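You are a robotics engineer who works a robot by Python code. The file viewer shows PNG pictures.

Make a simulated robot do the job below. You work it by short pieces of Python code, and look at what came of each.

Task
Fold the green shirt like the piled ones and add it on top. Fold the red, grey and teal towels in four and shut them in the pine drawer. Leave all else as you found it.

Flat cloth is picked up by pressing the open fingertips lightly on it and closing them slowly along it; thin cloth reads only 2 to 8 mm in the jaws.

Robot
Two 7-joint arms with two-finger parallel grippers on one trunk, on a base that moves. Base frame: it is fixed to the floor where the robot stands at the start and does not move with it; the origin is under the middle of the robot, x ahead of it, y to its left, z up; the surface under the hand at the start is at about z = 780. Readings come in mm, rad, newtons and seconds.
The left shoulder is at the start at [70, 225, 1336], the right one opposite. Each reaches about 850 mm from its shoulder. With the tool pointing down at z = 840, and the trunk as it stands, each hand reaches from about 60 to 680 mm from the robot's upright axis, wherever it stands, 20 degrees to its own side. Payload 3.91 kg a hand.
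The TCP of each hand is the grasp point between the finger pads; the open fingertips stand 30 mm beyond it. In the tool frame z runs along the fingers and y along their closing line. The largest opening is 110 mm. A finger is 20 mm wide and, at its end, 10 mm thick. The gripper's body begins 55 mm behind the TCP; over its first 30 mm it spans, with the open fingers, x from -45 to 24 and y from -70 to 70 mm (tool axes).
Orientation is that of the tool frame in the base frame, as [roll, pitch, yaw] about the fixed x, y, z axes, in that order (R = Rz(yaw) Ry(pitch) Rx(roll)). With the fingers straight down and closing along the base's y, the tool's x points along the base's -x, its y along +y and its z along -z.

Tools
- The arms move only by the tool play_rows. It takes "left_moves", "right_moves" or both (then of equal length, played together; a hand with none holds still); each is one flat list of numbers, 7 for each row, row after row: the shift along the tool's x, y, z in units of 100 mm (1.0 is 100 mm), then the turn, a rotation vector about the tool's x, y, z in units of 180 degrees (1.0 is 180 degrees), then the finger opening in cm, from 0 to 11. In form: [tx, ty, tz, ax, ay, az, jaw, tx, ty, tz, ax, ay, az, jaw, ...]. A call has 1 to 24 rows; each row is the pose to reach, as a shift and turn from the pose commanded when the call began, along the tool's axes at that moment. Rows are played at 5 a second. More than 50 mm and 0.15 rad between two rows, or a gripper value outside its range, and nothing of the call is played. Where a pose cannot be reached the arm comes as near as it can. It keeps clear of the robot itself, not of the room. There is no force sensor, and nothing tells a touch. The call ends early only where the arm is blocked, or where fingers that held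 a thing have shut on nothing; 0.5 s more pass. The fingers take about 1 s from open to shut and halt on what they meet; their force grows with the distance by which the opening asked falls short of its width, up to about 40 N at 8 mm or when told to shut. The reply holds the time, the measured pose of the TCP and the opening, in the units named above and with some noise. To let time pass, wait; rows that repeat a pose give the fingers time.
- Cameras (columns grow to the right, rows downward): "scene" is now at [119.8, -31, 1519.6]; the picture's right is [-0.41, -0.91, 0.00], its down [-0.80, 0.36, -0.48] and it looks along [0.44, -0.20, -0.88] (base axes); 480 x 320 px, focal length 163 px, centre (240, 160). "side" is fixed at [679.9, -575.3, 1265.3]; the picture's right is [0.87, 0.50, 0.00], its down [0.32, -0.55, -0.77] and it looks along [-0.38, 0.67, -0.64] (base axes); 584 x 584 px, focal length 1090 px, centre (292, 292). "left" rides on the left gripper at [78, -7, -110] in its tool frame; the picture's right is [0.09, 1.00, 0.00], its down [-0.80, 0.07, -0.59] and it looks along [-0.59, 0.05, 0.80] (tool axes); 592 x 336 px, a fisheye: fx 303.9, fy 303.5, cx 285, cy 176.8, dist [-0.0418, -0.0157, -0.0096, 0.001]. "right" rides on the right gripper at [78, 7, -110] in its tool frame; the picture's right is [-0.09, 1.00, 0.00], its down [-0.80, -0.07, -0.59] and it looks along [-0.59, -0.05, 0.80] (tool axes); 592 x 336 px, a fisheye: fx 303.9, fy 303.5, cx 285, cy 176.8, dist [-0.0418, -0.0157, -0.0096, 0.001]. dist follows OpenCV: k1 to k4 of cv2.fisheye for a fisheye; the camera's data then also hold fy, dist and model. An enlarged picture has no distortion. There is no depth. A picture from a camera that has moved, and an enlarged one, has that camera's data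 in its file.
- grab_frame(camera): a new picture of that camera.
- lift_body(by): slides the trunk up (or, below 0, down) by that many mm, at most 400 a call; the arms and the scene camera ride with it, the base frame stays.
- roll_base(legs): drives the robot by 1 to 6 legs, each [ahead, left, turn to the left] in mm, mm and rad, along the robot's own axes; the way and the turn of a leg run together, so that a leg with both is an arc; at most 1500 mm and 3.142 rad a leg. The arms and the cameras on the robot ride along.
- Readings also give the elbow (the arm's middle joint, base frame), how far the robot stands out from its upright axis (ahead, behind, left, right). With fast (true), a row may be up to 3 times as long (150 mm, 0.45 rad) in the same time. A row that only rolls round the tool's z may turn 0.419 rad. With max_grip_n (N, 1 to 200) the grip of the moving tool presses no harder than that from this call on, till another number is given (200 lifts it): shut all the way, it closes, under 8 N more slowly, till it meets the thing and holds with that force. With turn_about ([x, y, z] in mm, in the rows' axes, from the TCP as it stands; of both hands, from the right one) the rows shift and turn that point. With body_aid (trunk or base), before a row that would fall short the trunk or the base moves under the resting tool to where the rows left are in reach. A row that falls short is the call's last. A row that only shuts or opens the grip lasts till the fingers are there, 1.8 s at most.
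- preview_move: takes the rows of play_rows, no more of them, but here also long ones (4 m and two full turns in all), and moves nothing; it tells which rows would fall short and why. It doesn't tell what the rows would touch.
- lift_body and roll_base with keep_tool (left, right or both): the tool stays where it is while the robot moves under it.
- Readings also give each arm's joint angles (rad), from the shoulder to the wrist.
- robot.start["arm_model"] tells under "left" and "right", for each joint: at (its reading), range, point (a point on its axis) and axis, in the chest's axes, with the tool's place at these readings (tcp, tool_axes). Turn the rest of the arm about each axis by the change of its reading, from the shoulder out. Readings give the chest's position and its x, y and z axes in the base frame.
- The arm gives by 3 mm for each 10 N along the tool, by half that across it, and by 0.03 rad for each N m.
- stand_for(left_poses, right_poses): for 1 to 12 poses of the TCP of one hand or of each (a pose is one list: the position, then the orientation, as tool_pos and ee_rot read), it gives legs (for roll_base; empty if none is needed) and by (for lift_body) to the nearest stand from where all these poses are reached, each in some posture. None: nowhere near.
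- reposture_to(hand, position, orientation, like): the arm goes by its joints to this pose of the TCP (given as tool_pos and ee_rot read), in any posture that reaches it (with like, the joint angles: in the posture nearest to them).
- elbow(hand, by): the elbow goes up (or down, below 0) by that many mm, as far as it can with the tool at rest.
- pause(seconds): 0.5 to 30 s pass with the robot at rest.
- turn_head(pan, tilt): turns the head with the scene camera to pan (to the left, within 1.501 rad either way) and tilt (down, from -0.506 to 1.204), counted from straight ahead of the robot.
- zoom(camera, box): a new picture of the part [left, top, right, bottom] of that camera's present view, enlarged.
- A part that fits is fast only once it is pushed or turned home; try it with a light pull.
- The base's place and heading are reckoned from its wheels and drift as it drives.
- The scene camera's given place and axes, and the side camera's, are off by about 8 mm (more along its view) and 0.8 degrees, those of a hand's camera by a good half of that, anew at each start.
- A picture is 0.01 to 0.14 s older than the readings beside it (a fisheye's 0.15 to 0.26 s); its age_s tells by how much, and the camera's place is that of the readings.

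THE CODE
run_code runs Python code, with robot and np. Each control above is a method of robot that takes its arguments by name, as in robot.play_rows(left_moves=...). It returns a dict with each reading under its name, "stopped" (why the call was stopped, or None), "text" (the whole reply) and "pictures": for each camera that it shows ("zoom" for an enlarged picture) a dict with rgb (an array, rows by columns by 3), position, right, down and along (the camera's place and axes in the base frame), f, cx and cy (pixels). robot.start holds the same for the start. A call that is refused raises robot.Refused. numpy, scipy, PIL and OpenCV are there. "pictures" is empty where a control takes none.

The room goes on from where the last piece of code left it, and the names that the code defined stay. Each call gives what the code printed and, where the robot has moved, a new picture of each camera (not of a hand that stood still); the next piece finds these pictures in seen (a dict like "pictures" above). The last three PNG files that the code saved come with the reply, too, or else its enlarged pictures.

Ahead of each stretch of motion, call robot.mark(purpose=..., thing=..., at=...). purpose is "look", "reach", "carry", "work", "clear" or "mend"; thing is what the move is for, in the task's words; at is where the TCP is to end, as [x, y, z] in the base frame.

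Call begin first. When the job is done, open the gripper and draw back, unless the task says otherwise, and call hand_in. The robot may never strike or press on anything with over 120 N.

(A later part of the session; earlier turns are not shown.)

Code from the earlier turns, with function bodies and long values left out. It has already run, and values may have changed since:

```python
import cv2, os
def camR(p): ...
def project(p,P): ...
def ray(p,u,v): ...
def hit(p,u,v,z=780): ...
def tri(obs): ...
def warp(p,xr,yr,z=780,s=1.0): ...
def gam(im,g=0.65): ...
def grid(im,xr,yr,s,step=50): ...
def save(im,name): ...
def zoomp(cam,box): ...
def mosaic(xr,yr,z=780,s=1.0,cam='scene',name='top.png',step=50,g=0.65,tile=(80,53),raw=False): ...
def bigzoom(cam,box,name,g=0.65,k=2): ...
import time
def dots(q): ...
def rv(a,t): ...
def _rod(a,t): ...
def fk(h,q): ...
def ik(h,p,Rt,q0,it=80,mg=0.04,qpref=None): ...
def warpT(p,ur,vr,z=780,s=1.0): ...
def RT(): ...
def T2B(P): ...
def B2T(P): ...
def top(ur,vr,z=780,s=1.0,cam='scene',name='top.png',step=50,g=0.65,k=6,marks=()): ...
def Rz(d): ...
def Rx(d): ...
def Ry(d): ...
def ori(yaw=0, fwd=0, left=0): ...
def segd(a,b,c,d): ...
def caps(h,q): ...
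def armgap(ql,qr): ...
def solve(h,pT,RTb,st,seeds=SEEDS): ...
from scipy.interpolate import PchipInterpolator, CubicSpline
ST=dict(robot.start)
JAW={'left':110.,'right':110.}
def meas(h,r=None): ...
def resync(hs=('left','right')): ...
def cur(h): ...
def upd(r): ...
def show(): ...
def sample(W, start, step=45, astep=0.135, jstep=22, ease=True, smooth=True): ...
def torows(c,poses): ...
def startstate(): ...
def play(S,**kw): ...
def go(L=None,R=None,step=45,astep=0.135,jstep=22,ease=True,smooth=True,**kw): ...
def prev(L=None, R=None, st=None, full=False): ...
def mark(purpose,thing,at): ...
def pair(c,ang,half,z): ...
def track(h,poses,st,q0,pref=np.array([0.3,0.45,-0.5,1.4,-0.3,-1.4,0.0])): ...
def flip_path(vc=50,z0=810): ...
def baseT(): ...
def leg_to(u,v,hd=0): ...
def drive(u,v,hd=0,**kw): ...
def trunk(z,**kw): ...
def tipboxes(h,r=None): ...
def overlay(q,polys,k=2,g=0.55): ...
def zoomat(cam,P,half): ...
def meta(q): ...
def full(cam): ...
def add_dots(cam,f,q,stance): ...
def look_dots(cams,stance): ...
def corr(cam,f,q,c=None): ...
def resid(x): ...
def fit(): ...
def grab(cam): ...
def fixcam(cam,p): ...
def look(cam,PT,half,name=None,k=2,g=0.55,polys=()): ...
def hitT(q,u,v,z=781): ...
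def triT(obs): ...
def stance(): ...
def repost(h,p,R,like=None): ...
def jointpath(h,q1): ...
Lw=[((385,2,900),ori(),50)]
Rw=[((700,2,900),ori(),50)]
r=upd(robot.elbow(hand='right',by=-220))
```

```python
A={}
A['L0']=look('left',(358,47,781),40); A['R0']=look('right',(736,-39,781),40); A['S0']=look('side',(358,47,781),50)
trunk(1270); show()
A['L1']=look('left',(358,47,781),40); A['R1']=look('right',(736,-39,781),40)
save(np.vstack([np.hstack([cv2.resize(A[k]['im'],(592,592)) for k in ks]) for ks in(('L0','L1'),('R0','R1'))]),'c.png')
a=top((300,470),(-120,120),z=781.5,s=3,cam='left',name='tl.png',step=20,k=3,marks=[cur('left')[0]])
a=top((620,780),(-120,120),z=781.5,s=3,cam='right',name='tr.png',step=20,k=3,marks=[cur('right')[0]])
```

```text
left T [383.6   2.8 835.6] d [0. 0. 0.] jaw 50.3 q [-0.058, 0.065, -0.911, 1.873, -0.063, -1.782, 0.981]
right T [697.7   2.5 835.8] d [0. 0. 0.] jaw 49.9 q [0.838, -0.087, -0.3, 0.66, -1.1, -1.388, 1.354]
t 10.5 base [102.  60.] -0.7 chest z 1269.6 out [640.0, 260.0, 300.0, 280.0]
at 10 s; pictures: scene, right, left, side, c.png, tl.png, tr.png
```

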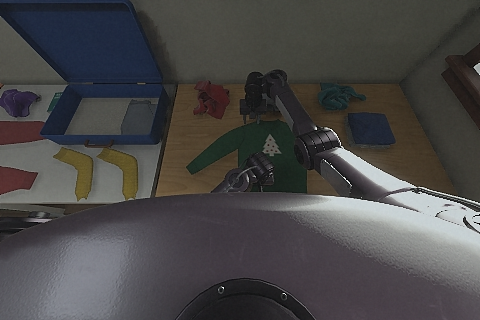

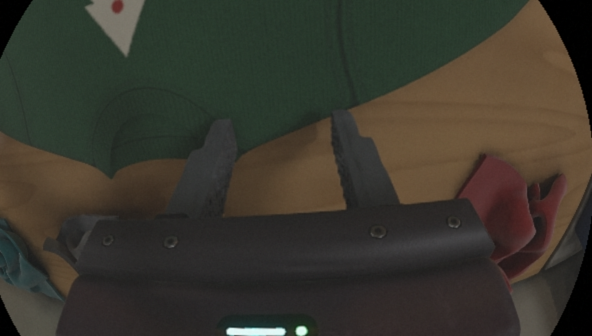

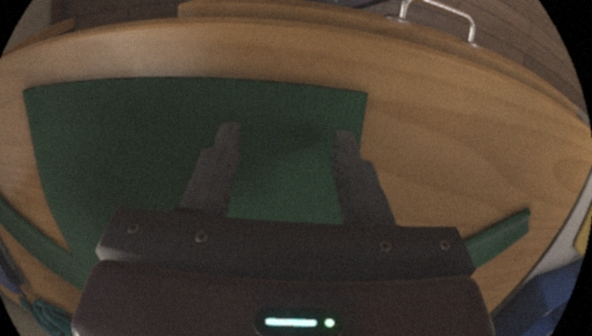

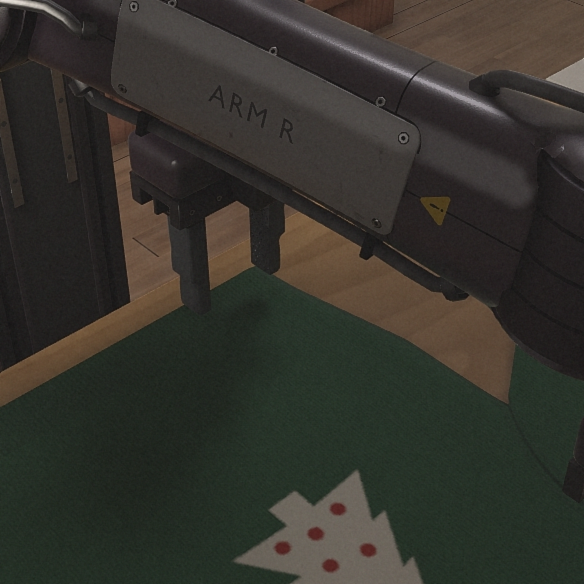

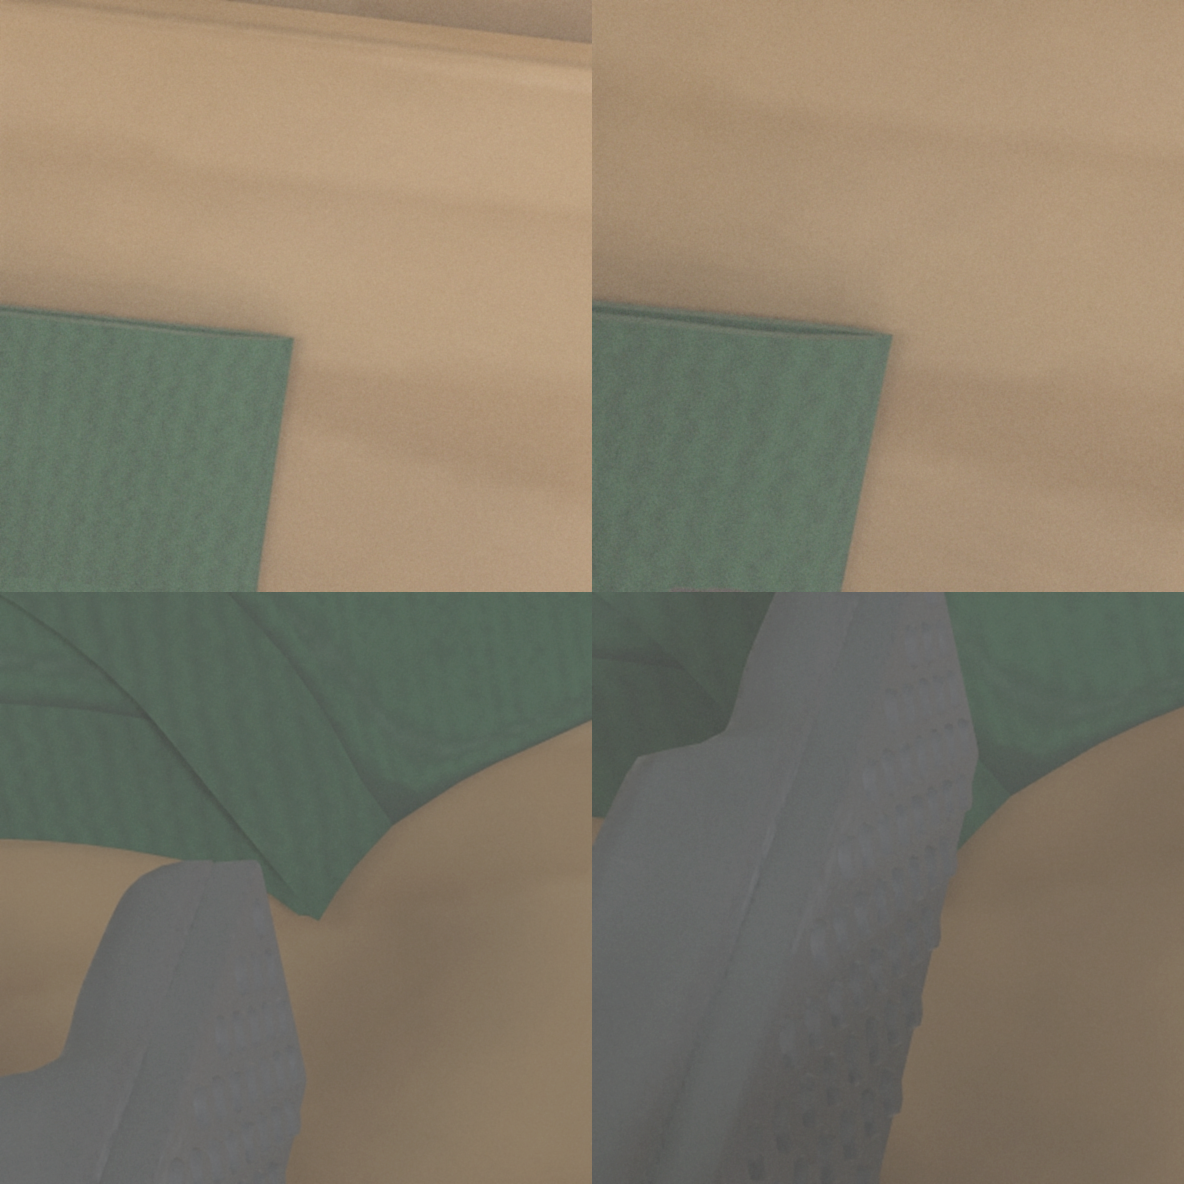

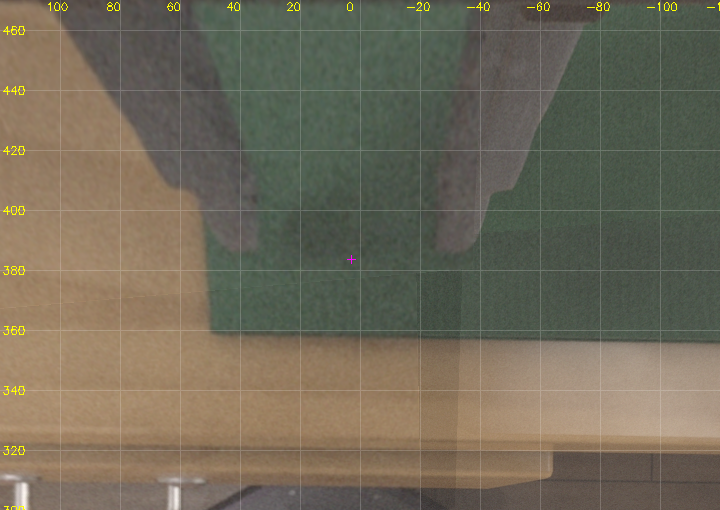

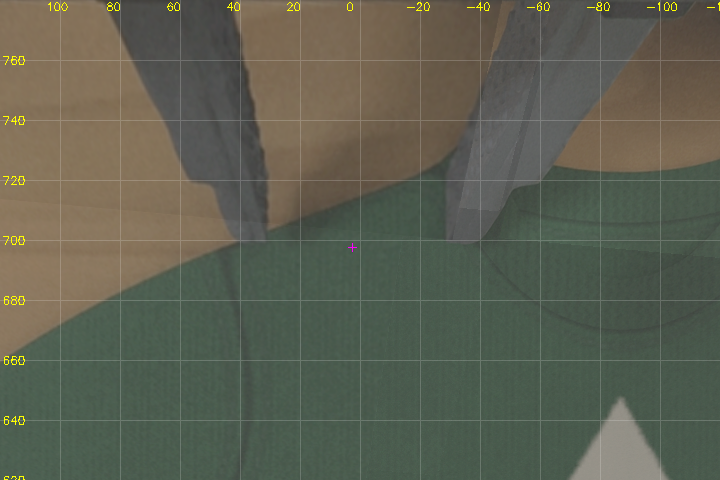

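```python
for k in('L0','L1','R0','R1'): A[k]['k']=1
print(triT([(A['L0'],293,338),(A['L1'],300,335)]),triT([(A['R0'],392,234),(A['R1'],418,205)]))
print(hitT(A['L0'],293,338),hitT(A['L1'],300,335),hitT(A['R0'],392,234),hitT(A['R1'],418,205))
save(A['S0']['im'],'s0.png')
q=bigzoom('left',[0,0,130,90],'d2.png',0.6,k=1.5)
```

```text
(array([359.3,  50.5, 779.6]), array([0.1, 0.1])) (array([728.3, -27.7, 778.1]), array([0.3, 0.3]))
[359.06  50.11 781.  ] [358.81  50.11 781.  ] [726.88 -27.5  781.  ] [726.53 -26.83 781.  ]
at 10 s; pictures: s0.png, d2.png
```

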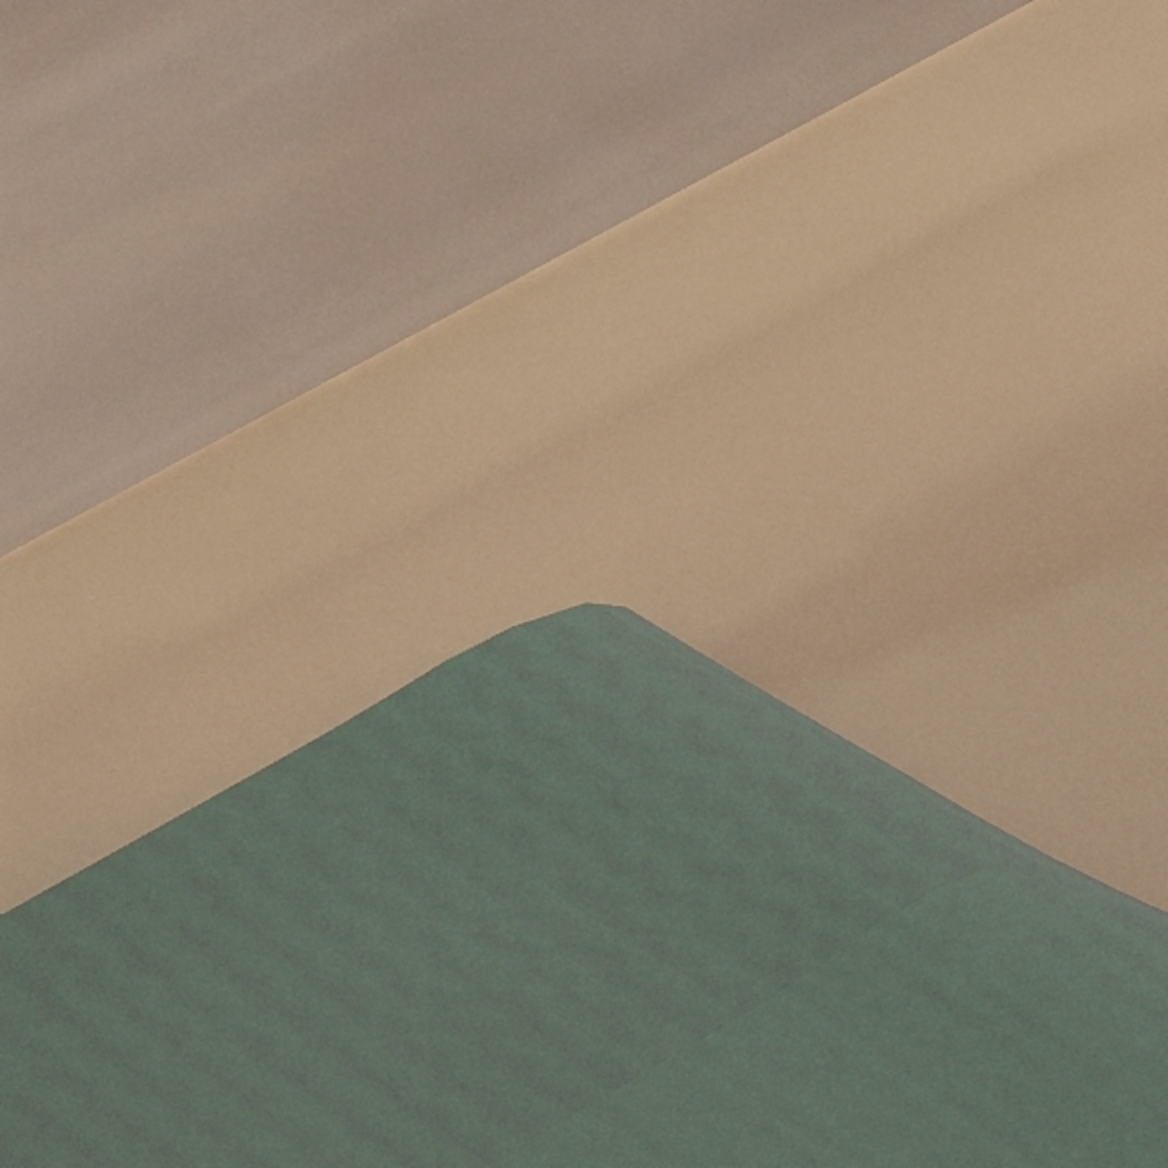

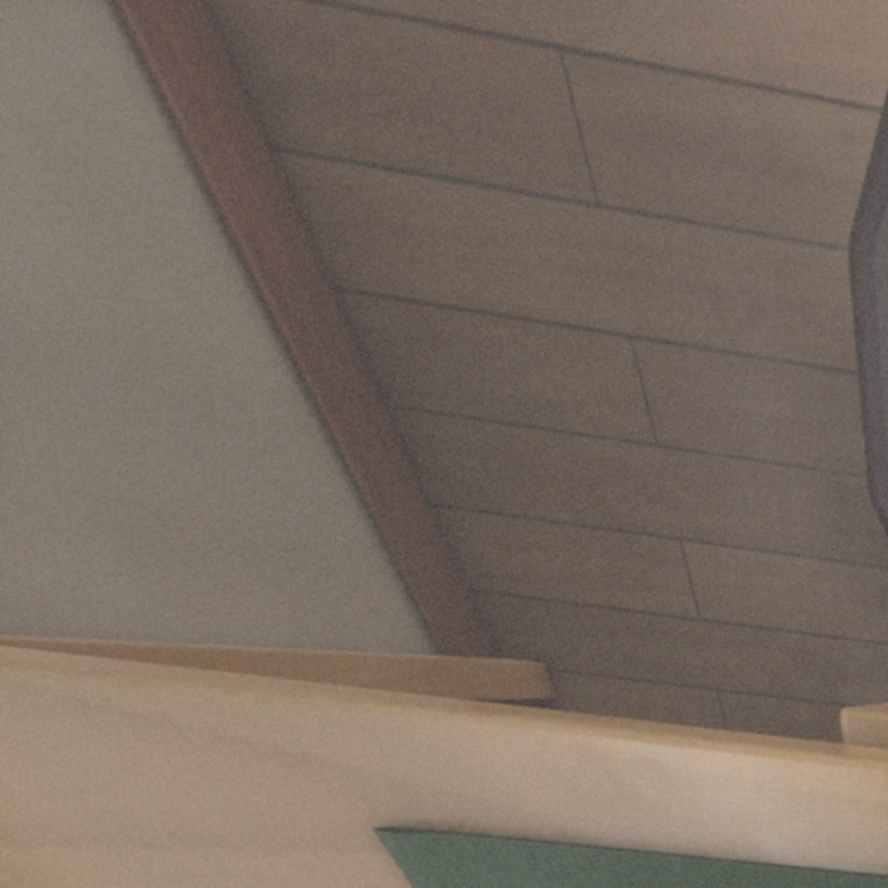

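```python
mark('reach','green shirt',(690,2,809))
go(L=[((374,2,822),ori()),((374,2,812),)],R=[((690,2,822),ori()),((690,2,812),)],step=15); show()
d0={h:B2T(meas(h)[0])[2]-cur(h)[0][2] for h in('left','right')}
todo=['left','right']
for z in(810,808,806.5):
    W={h:[((*cur(h)[0][:2],z),)] for h in todo}
    go(L=W.get('left'),R=W.get('right'))
    lag={h:B2T(meas(h)[0])[2]-cur(h)[0][2]-d0[h] for h in('left','right')}; print(z,lag)
    todo=[h for h in todo if lag[h]<0.7]
    if not todo: break
show()
```

```text
left T [373.6   1.6 812.8] d [-0.4 -0.4  0.8] jaw 50.3 q [-0.072, 0.08, -0.929, 1.827, -0.056, -1.723, 0.991]
right T [690.3   1.9 812.4] d [ 0.3 -0.1  0.4] jaw 49.9 q [0.808, -0.07, -0.363, 0.656, -1.033, -1.325, 1.319]
t 11.2 base [102.  60.] -0.7 chest z 1269.8 out [640.0, 260.0, 300.0, 280.0]
810 {'left': np.float64(1.7000000000000455), 'right': np.float64(1.8000000000000682)}
left T [373.4   1.5 812.5] d [-0.6 -0.5  2.5] jaw 50.3 q [-0.072, 0.08, -0.927, 1.826, -0.056, -1.719, 0.991]
right T [690.4   1.9 812.2] d [ 0.4 -0.1  2.2] jaw 49.9 q [0.812, -0.07, -0.367, 0.649, -1.025, -1.319, 1.312]
t 11.7 base [102.  60.] -0.7 chest z 1269.9 out [640.0, 260.0, 300.0, 280.0]
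at 12 s; pictures: scene, right, left, side
```

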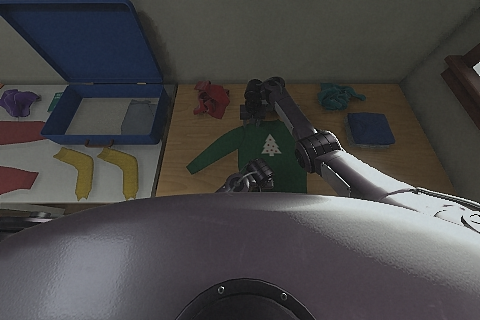

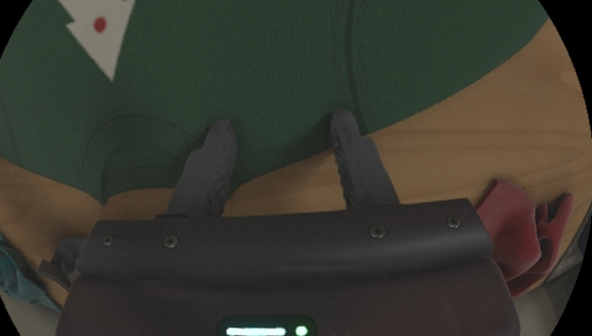

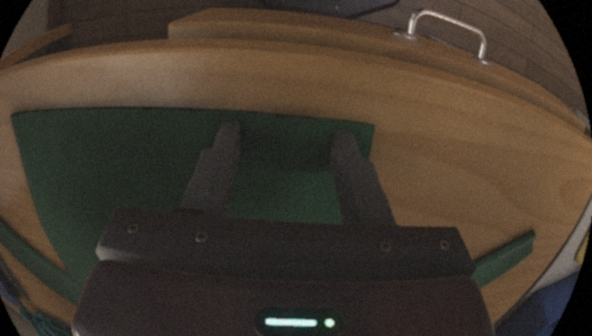

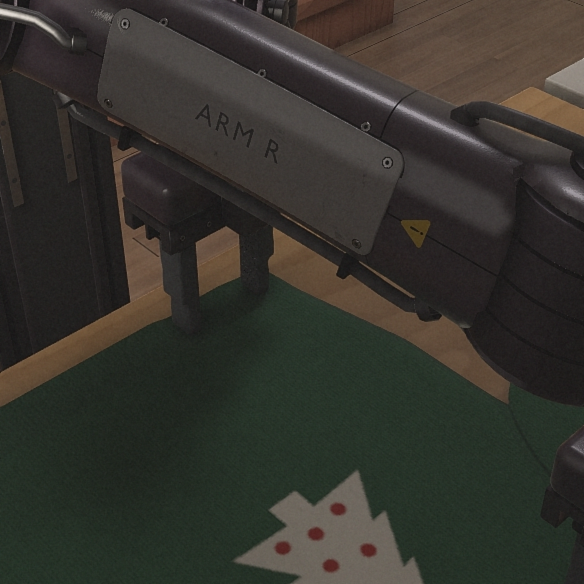

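```python
def pinch(hs,dz=0.0,stepmm=7,**kw):
    S={}
    n=int(np.ceil(max(JAW[h] for h in hs)/stepmm))
    for h in hs:
        p,R=cur(h); S[h]=[(p+[0,0,dz*(i+1)/n],R,JAW[h]*(1-(i+1)/n)) for i in range(n)]
    return play(S,**kw)
mark('work','green shirt',(690,2,810))
t0=time.time()
pinch(['left','right']); show(); print(time.time()-t0)
a=look('left',cur('left')[0]-[0,0,25],70,k=1); b=look('right',cur('right')[0]-[0,0,25],70,k=1); save(np.hstack([a['im'],b['im']]),'g.png')
```

```text
left T [374.2   1.4 812.6] d [ 0.2 -0.6  2.6] jaw 3.9 q [-0.073, 0.082, -0.925, 1.831, -0.056, -1.714, 0.99]
right T [690.7   2.  812.2] d [0.7 0.  2.2] jaw 6.2 q [0.813, -0.072, -0.368, 0.648, -1.025, -1.321, 1.309]
t 19.6 base [102.  60.] -0.7 chest z 1269.7 out [640.0, 260.0, 300.0, 280.0]
134.7336769104004
at 20 s; pictures: scene, right, left, side, g.png
```

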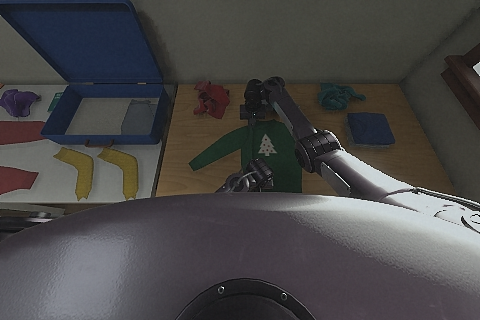

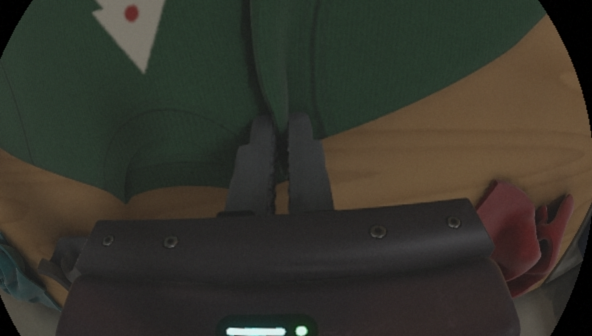

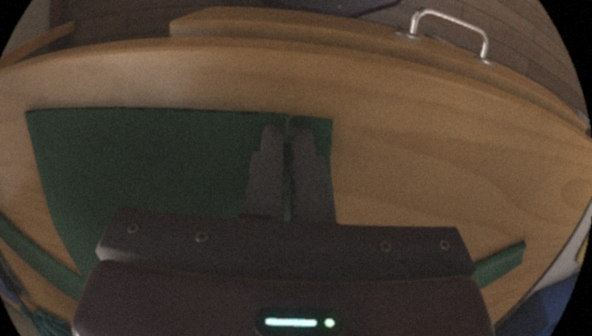

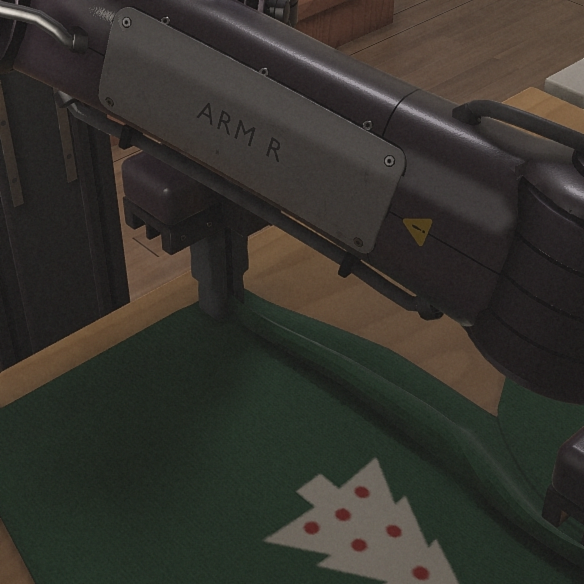

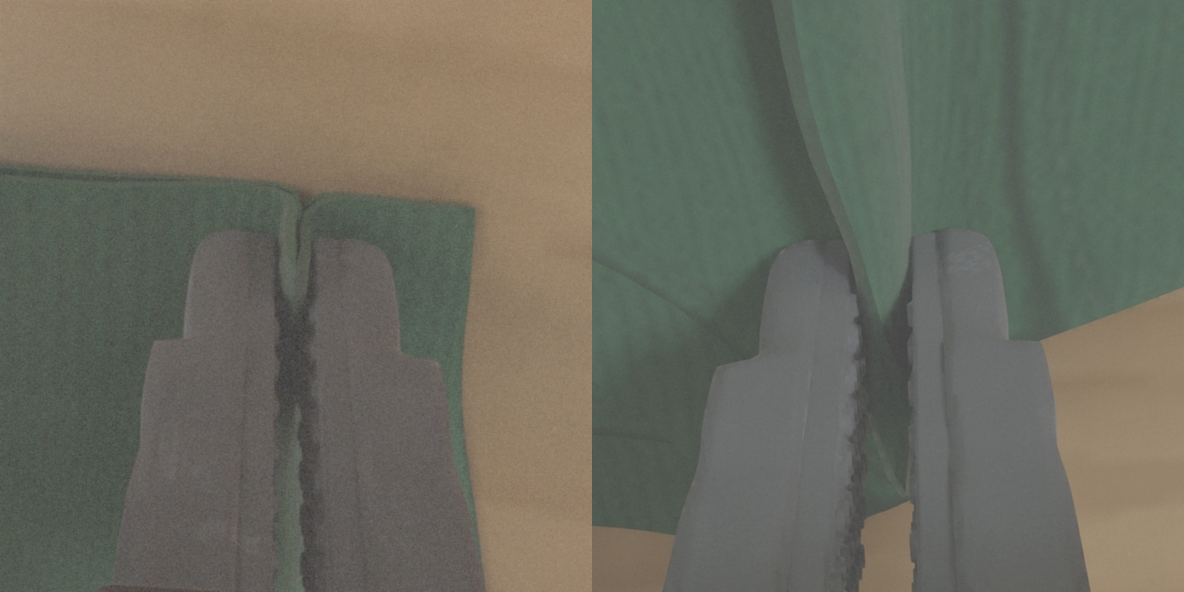

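```python
mark('work','green shirt',(690,2,982))
t0=time.time()
trunk(1440); show(); print(time.time()-t0)
HALF=np.linalg.norm(cur('left')[0]-cur('right')[0])/2; print(HALF)
def pathpair(keys,half):
    Ls=[];Rs=[]
    for c,ang,z,fw in keys:
        a,b=pair(c,ang,half,z); Ls.append((a,ori(ang,fw))); Rs.append((b,ori(ang,fw)))
    return Ls,Rs
z0=cur('left')[0][2]
KUP=[((545,4),-14,z0+25,4),((590,15),-48,z0+100,20),((675,38),-80,1210,43),((760,55),-90,1280,55)]
KDN=[((660,55),-90,1165,50),((480,55),-90,985,35),((295,55),-90,815,20)]
print(prev(*pathpair(KUP+KDN,HALF)))
```

```text
left T [374.6   1.8 978.4] d [0. 0. 0.] jaw 3.9 q [-0.075, 0.087, -0.929, 1.82, -0.056, -1.703, 0.993]
right T [690.8   1.5 979. ] d [0. 0. 0.] jaw 3.9 q [0.805, -0.066, -0.372, 0.654, -1.023, -1.312, 1.307]
t 22.3 base [102.  60.] -0.7 chest z 1440.6 out [640.0, 260.0, 300.0, 280.0]
41.066139459609985
158.09723273985543
left hand would fall short: row 2, 3, 4, 5, 6 (row 2: the arm would meet the robot's body; short by 39.0 mm and 0.157 rad; another posture of the arm reaches the last pose; with body_aid the robot looks for a place from which the rows are in reach)
at 22 s; pictures: scene, right, left, side
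```

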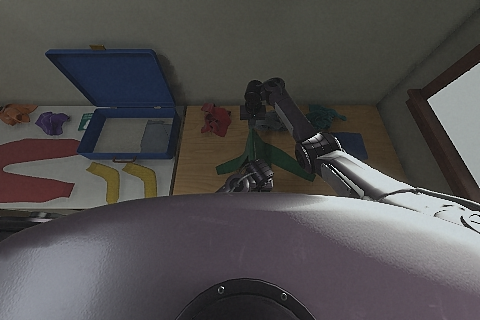

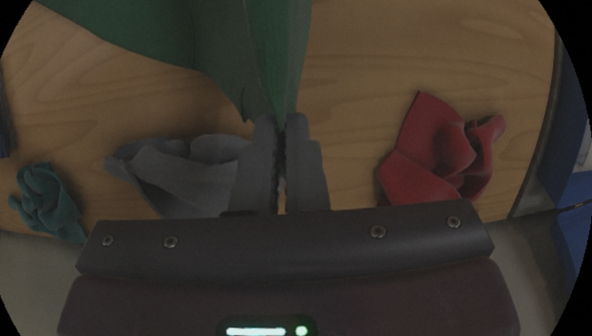

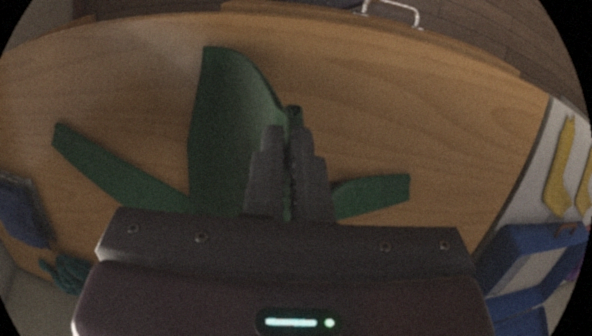

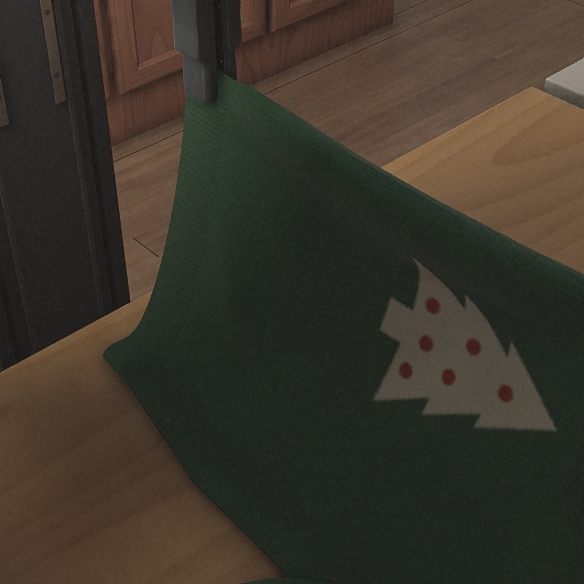

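```python
opts={'a':[((555,6),-20,z0+5,3),((610,20),-58,z0+50,14),((690,42),-84,1160,38),((760,55),-90,1280,55)],
'b':[((560,10),-22,z0+5,2),((625,30),-65,z0+40,12),((700,48),-88,1140,36),((760,55),-90,1280,55)]}
for k,K in opts.items(): print(k,prev(*pathpair(K+KDN,HALF)))
```

```text
a every row is in reach
b left hand would fall short: row 2, 3, 4, 5, 6 (row 2: the arm would meet the robot's body; short by 101.0 mm and 0.419 rad; another posture of the arm reaches the last pose; with body_aid the robot looks for a place from which the rows are in reach)
at 22 s; pictures: scene, side
```

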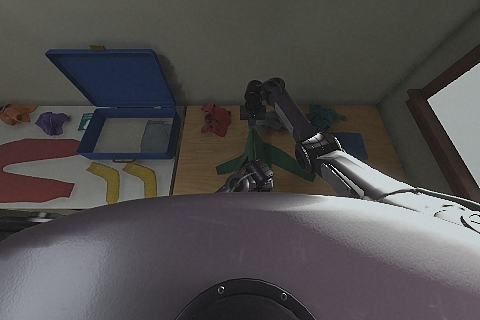

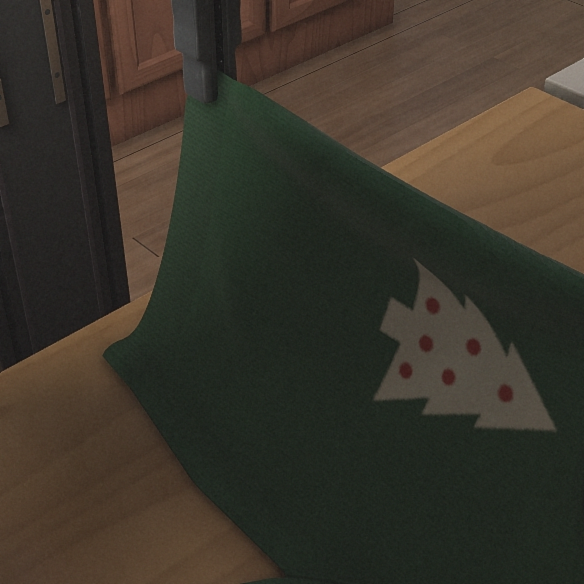

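```python
def densekeys(K,n=60):
    K=np.array([[c[0],c[1],a,z,f] for c,a,z,f in K],float)
    s=np.r_[0,np.cumsum(np.linalg.norm(np.diff(K,axis=0)*[1,1,4,1,4],axis=1))]
    F=PchipInterpolator(s,K)(np.linspace(0,s[-1],n+1)[1:])
    return [((f[0],f[1]),f[2],f[3],f[4]) for f in F]
def prevS(S):
    N=len(next(iter(S.values()))); idx=np.unique(np.linspace(0,N-1,min(N,24)).round().astype(int))
    return robot.preview_move(**{h+'_moves':torows(cur(h),[S[h][i] for i in idx]) for h in S})['text']
c0=(cur('left')[0]+cur('right')[0])/2
K0=[((c0[0],c0[1]),0,c0[2],0)]
for k,K in opts.items():
    Ls,Rs=pathpair(densekeys(K0+K),HALF); S=sample({'left':Ls,'right':Rs},startstate(),step=40,smooth=False)
    print(k,len(S['left']),prevS(S))
    t=track('left',S['left'],stance(),ST['left_joint angles']); print(np.array([q for q,e in t])[::3])
```

```text
a 18 every row is in reach
[[-0.11  0.08 -0.84  1.83 -0.27 -1.7   1.06]
 [-0.17  0.13 -0.63  1.93 -0.4  -1.67  0.59]
 [-0.14  0.13 -0.44  1.97 -0.37 -1.64 -0.  ]
 [-0.    0.12 -0.31  1.95 -0.35 -1.57 -0.49]
 [ 0.18  0.17 -0.27  1.93 -0.34 -1.48 -0.76]
 [ 0.4   0.23 -0.28  1.86 -0.35 -1.37 -0.85]]
b 19 every row is in reach
[[-0.11  0.07 -0.84  1.83 -0.27 -1.71  1.05]
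 [-0.18  0.1  -0.59  1.92 -0.38 -1.69  0.54]
 [-0.14  0.08 -0.39  1.91 -0.35 -1.66 -0.07]
 [ 0.01  0.05 -0.25  1.83 -0.34 -1.6  -0.58]
 [ 0.19  0.11 -0.23  1.8  -0.36 -1.48 -0.86]
 [ 0.36  0.2  -0.26  1.82 -0.34 -1.37 -0.89]
 [ 0.52  0.25 -0.29  1.82 -0.33 -1.31 -0.87]]
at 22 s; pictures: scene, side
```

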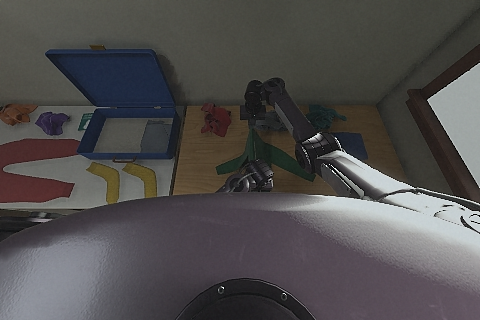

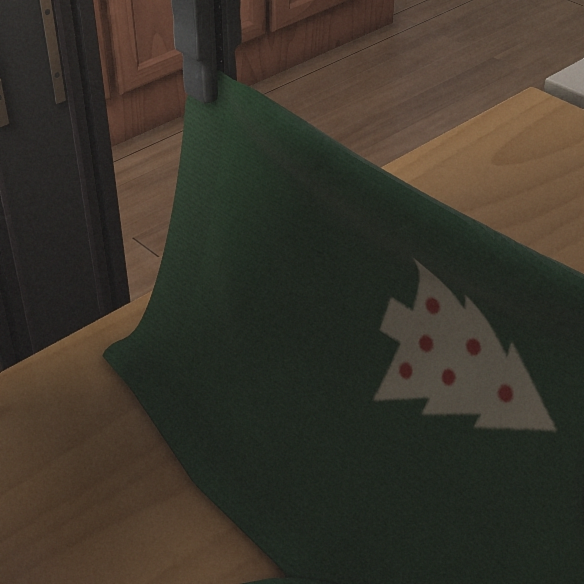

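```python
Ls,Rs=pathpair(densekeys(K0+opts['a']),HALF); S=sample({'left':Ls,'right':Rs},startstate(),step=40,smooth=False)
mark('work','green shirt',Rs[-1][0])
t0=time.time(); play(S); show(); print(time.time()-t0)
q=look('scene',(780,55,1000),70,'h.png',k=2)
```

```text
left T [ 761.  213. 1280.] d [ 1.  -0.1  0. ] jaw 3.5 q [0.6, 0.333, -0.326, 1.794, -0.658, -1.293, -0.504]
right T [ 758.6 -101.2 1280.7] d [-1.4  1.9  0.7] jaw 3.9 q [0.532, 0.272, -0.288, 1.822, -0.442, -1.299, 2.375]
t 27.0 base [102.  60.] -0.7 chest z 1440.3 out [690.0, 260.0, 390.0, 370.0]
79.0243628025055
at 28 s; pictures: scene, right, left, side, h.png
```

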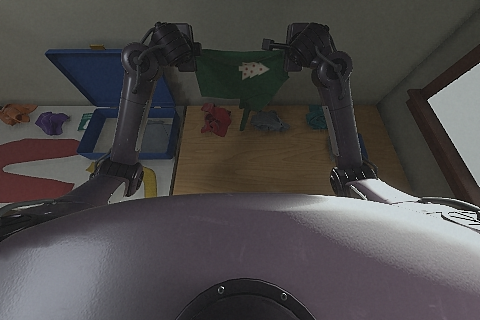

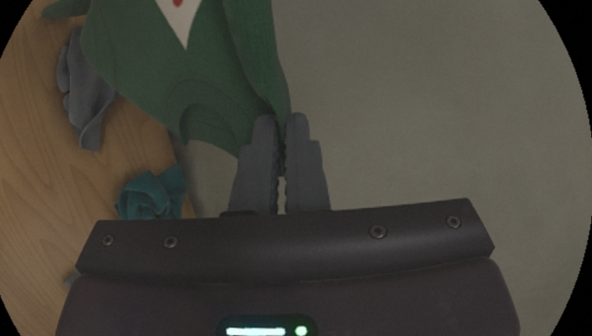

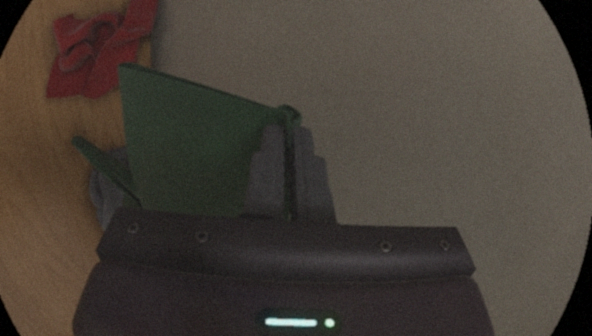

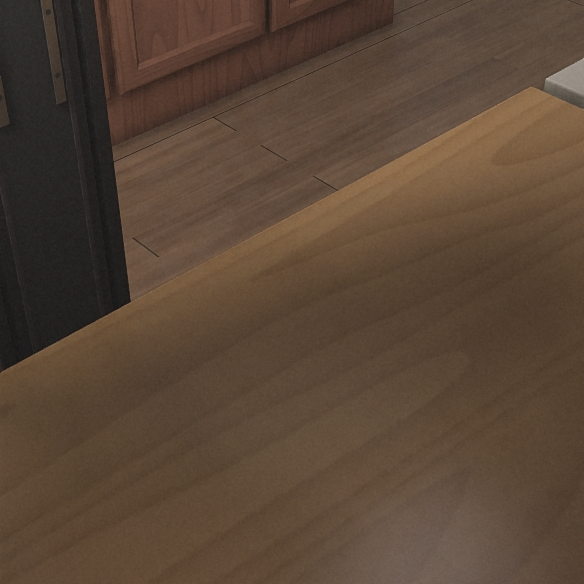

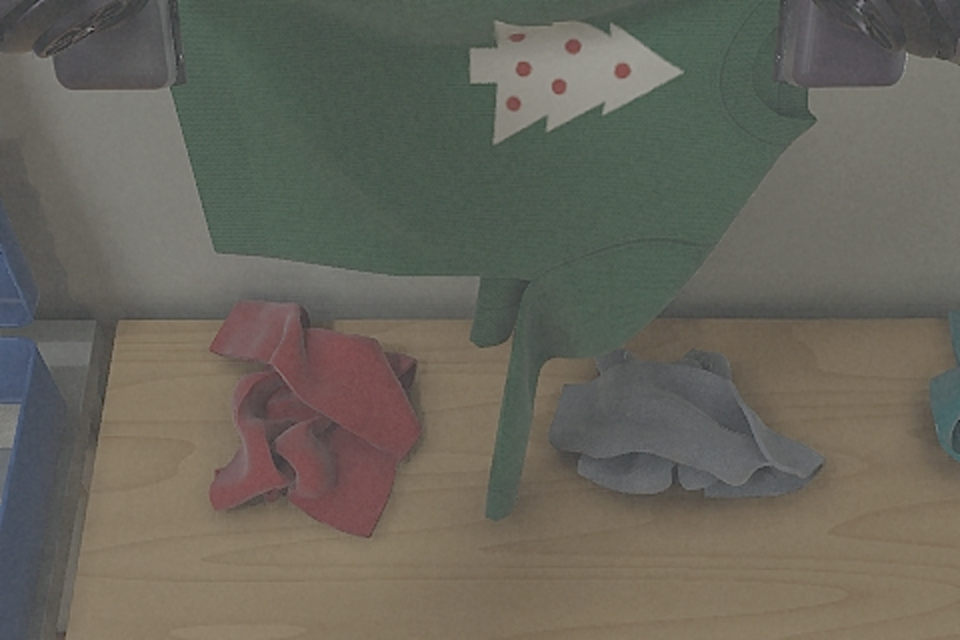

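```python
pl=grab('left')
print(triT([(q,497,519),(pl,76,139)]))
K0=[((760,55),-90,1280,55)]
KDN=[((725,55),-90,1225,53),((640,55),-90,1130,50),((480,55),-90,960,42),((350,55),-90,842,37),((297,55),-90,818,35)]
Ls,Rs=pathpair(densekeys(K0+KDN),HALF+1); S=sample({'left':Ls,'right':Rs},startstate(),step=32,smooth=False)
print(len(S['left']),prevS(S))
```

```text
(array([787.1,  34.6, 739.2]), array([7.7, 7.7]))
22 every row is in reach
at 30 s; pictures: scene, side
```

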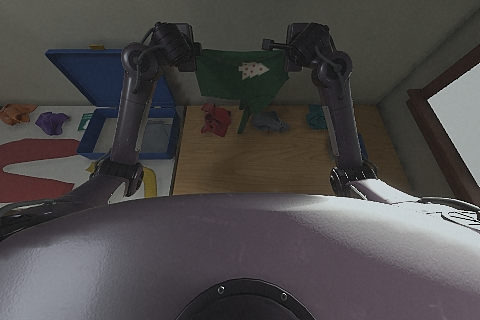

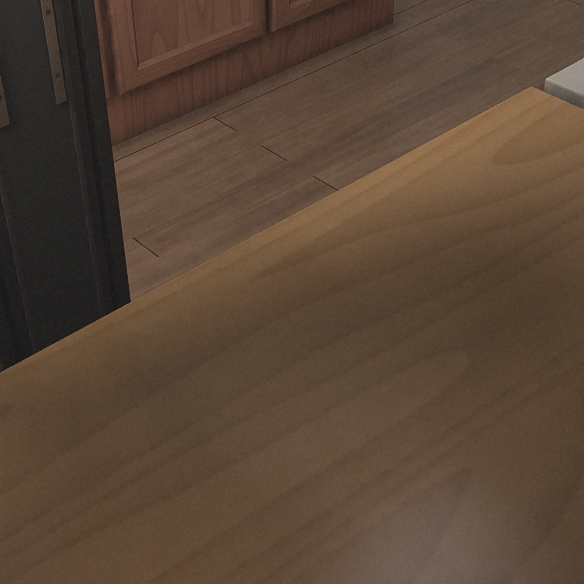

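```python
mark('work','green shirt',Rs[-1][0])
t0=time.time(); play(S); show(); print(time.time()-t0)
t=top((330,850),(-300,400),z=783,s=1.6,name='t_shirt.png',step=50)
```

```text
left T [296.1 214.7 820.1] d [-0.9  0.6  2.1] jaw 3.5 q [-0.012, 0.703, -1.686, 1.604, 0.97, -0.691, -0.634]
right T [ 297.6 -103.1  816.9] d [ 0.6  1.  -1.1] jaw 3.9 q [-0.213, 0.695, -1.401, 1.604, 0.885, -0.565, 2.379]
t 35.7 base [102.  60.] -0.7 chest z 1440.3 out [260.0, 260.0, 480.0, 480.0]
78.96254634857178
at 36 s; pictures: scene, right, left, side, t_shirt.png
```

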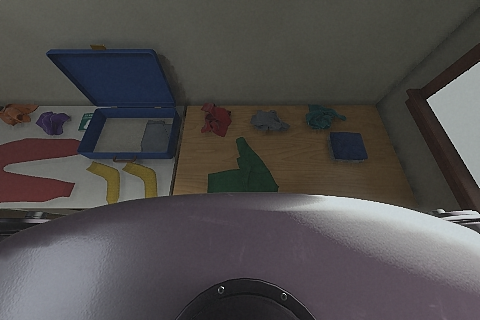

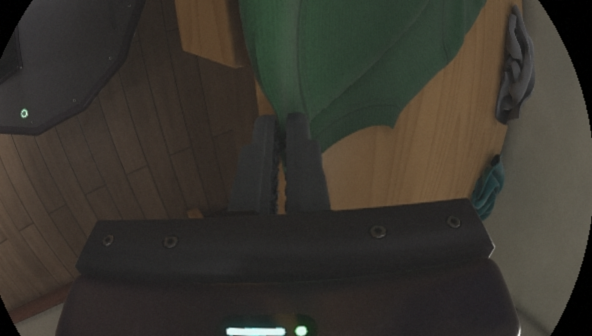

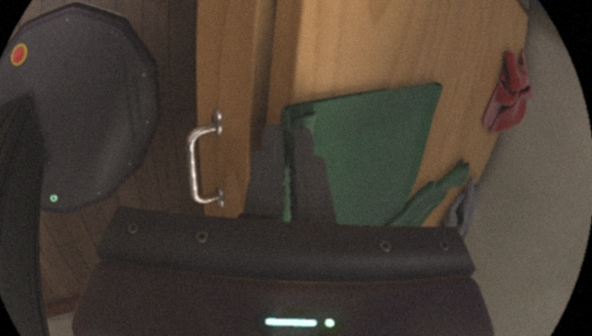

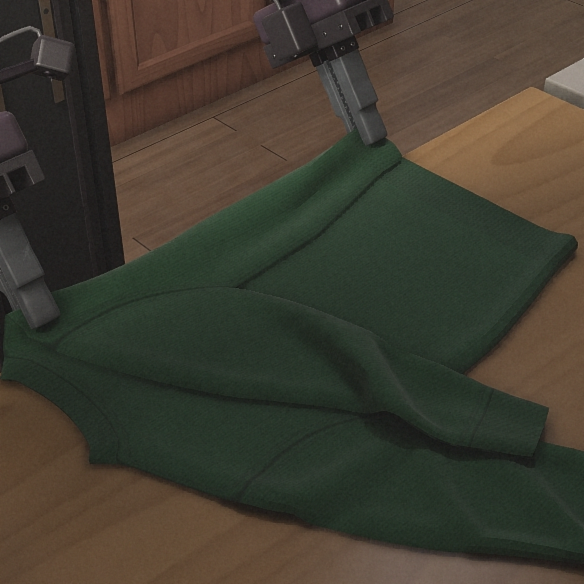

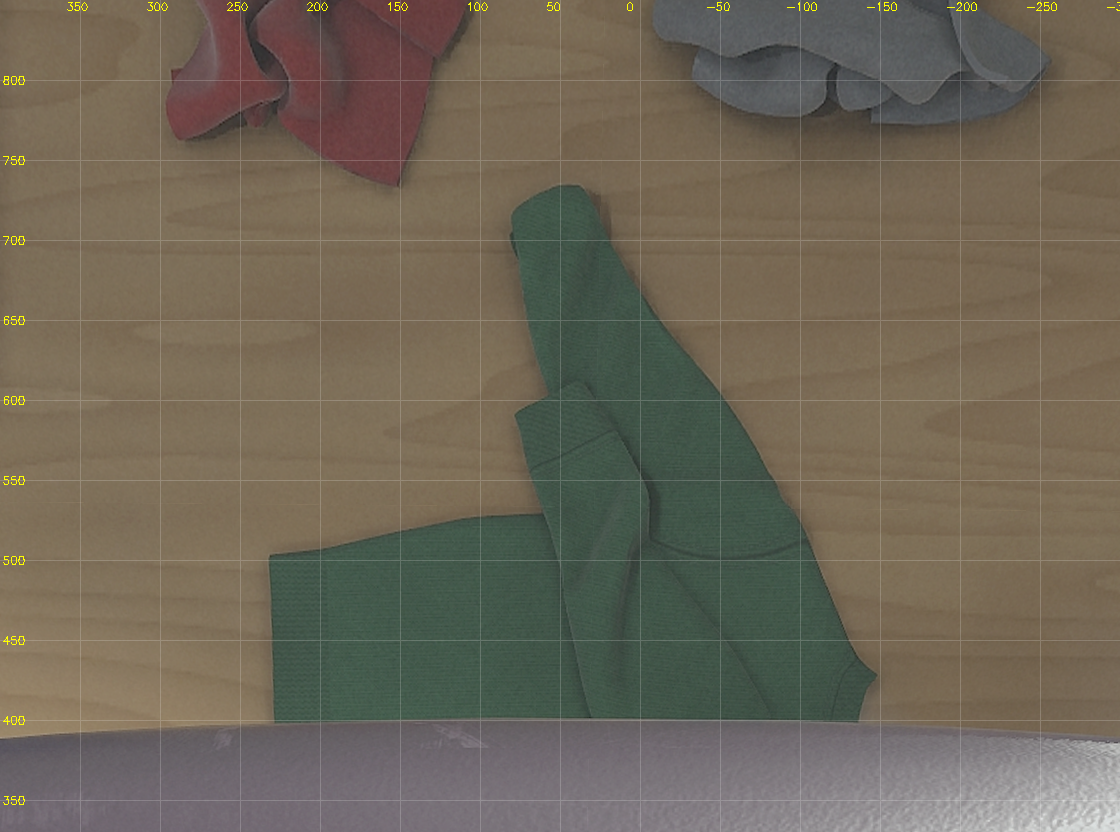

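```python
def back(h,d): p,R=cur(h); return p-R[:,2]*d
pl,pr=back('left',0),back('right',0)
mark('clear','green shirt',pr+[0,0,70])
t0=time.time()
Lw=[(pl+[2,0,0],None,12),(pl+[2,0,1],None,24),(back('left',22)+[0,0,2],None,26),(back('left',35)+[8,0,40],ori(-90,25),32)]
Rw=[(pr+[2,0,0],None,12),(pr+[2,0,1],None,24),(back('right',22)+[0,0,2],None,26),(back('right',35)+[8,0,40],ori(-90,25),32)]
S=sample({'left':Lw,'right':Rw},startstate(),step=12,jstep=6,ease=False); print(len(S['left']),prevS(S))
play(S); show(); print(time.time()-t0)
```

```text
11 every row is in reach
left T [284.1 214.8 888.7] d [-0.8  0.7  2. ] jaw 32.8 q [-0.005, 0.88, -1.646, 1.976, 0.897, -0.915, -0.721]
right T [ 285.2 -102.4  885.9] d [ 0.3  1.7 -0.8] jaw 32.0 q [-0.234, 0.867, -1.368, 1.972, 0.826, -0.834, 2.309]
t 39.1 base [102.  60.] -0.7 chest z 1440.2 out [260.0, 260.0, 510.0, 510.0]
40.17697358131409
at 39 s; pictures: scene, right, left, side
```

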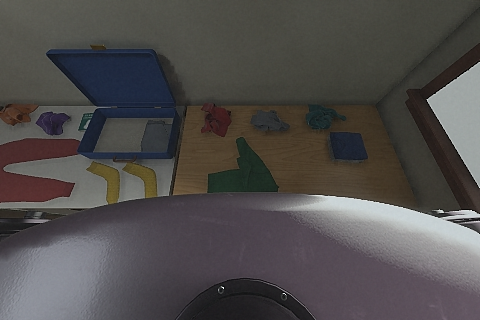

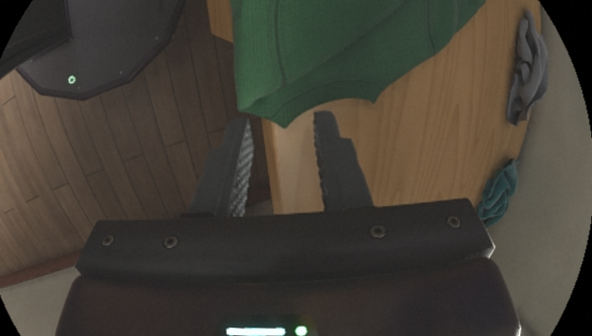

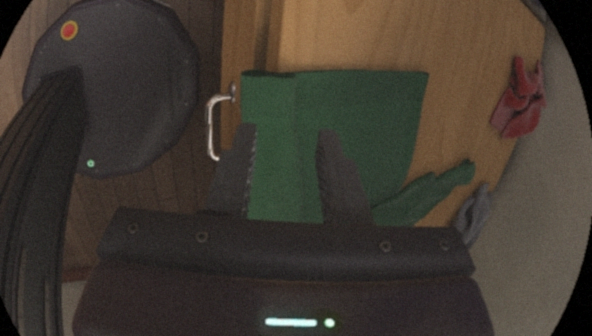

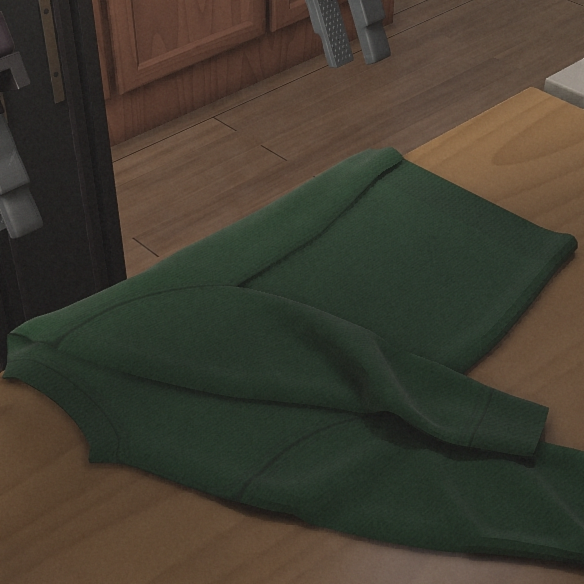

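```python
t=top((260,640),(-180,280),z=786,s=2.2,cam='side',name='ts.png',step=25,k=2)
t=top((260,540),(60,280),z=786,s=2.5,cam='left',name='tl.png',step=25,k=3)
q=look('scene',(660,20,785),30,'cuff.png',k=2)
```

```text
at 39 s; pictures: ts.png, tl.png, cuff.png
```

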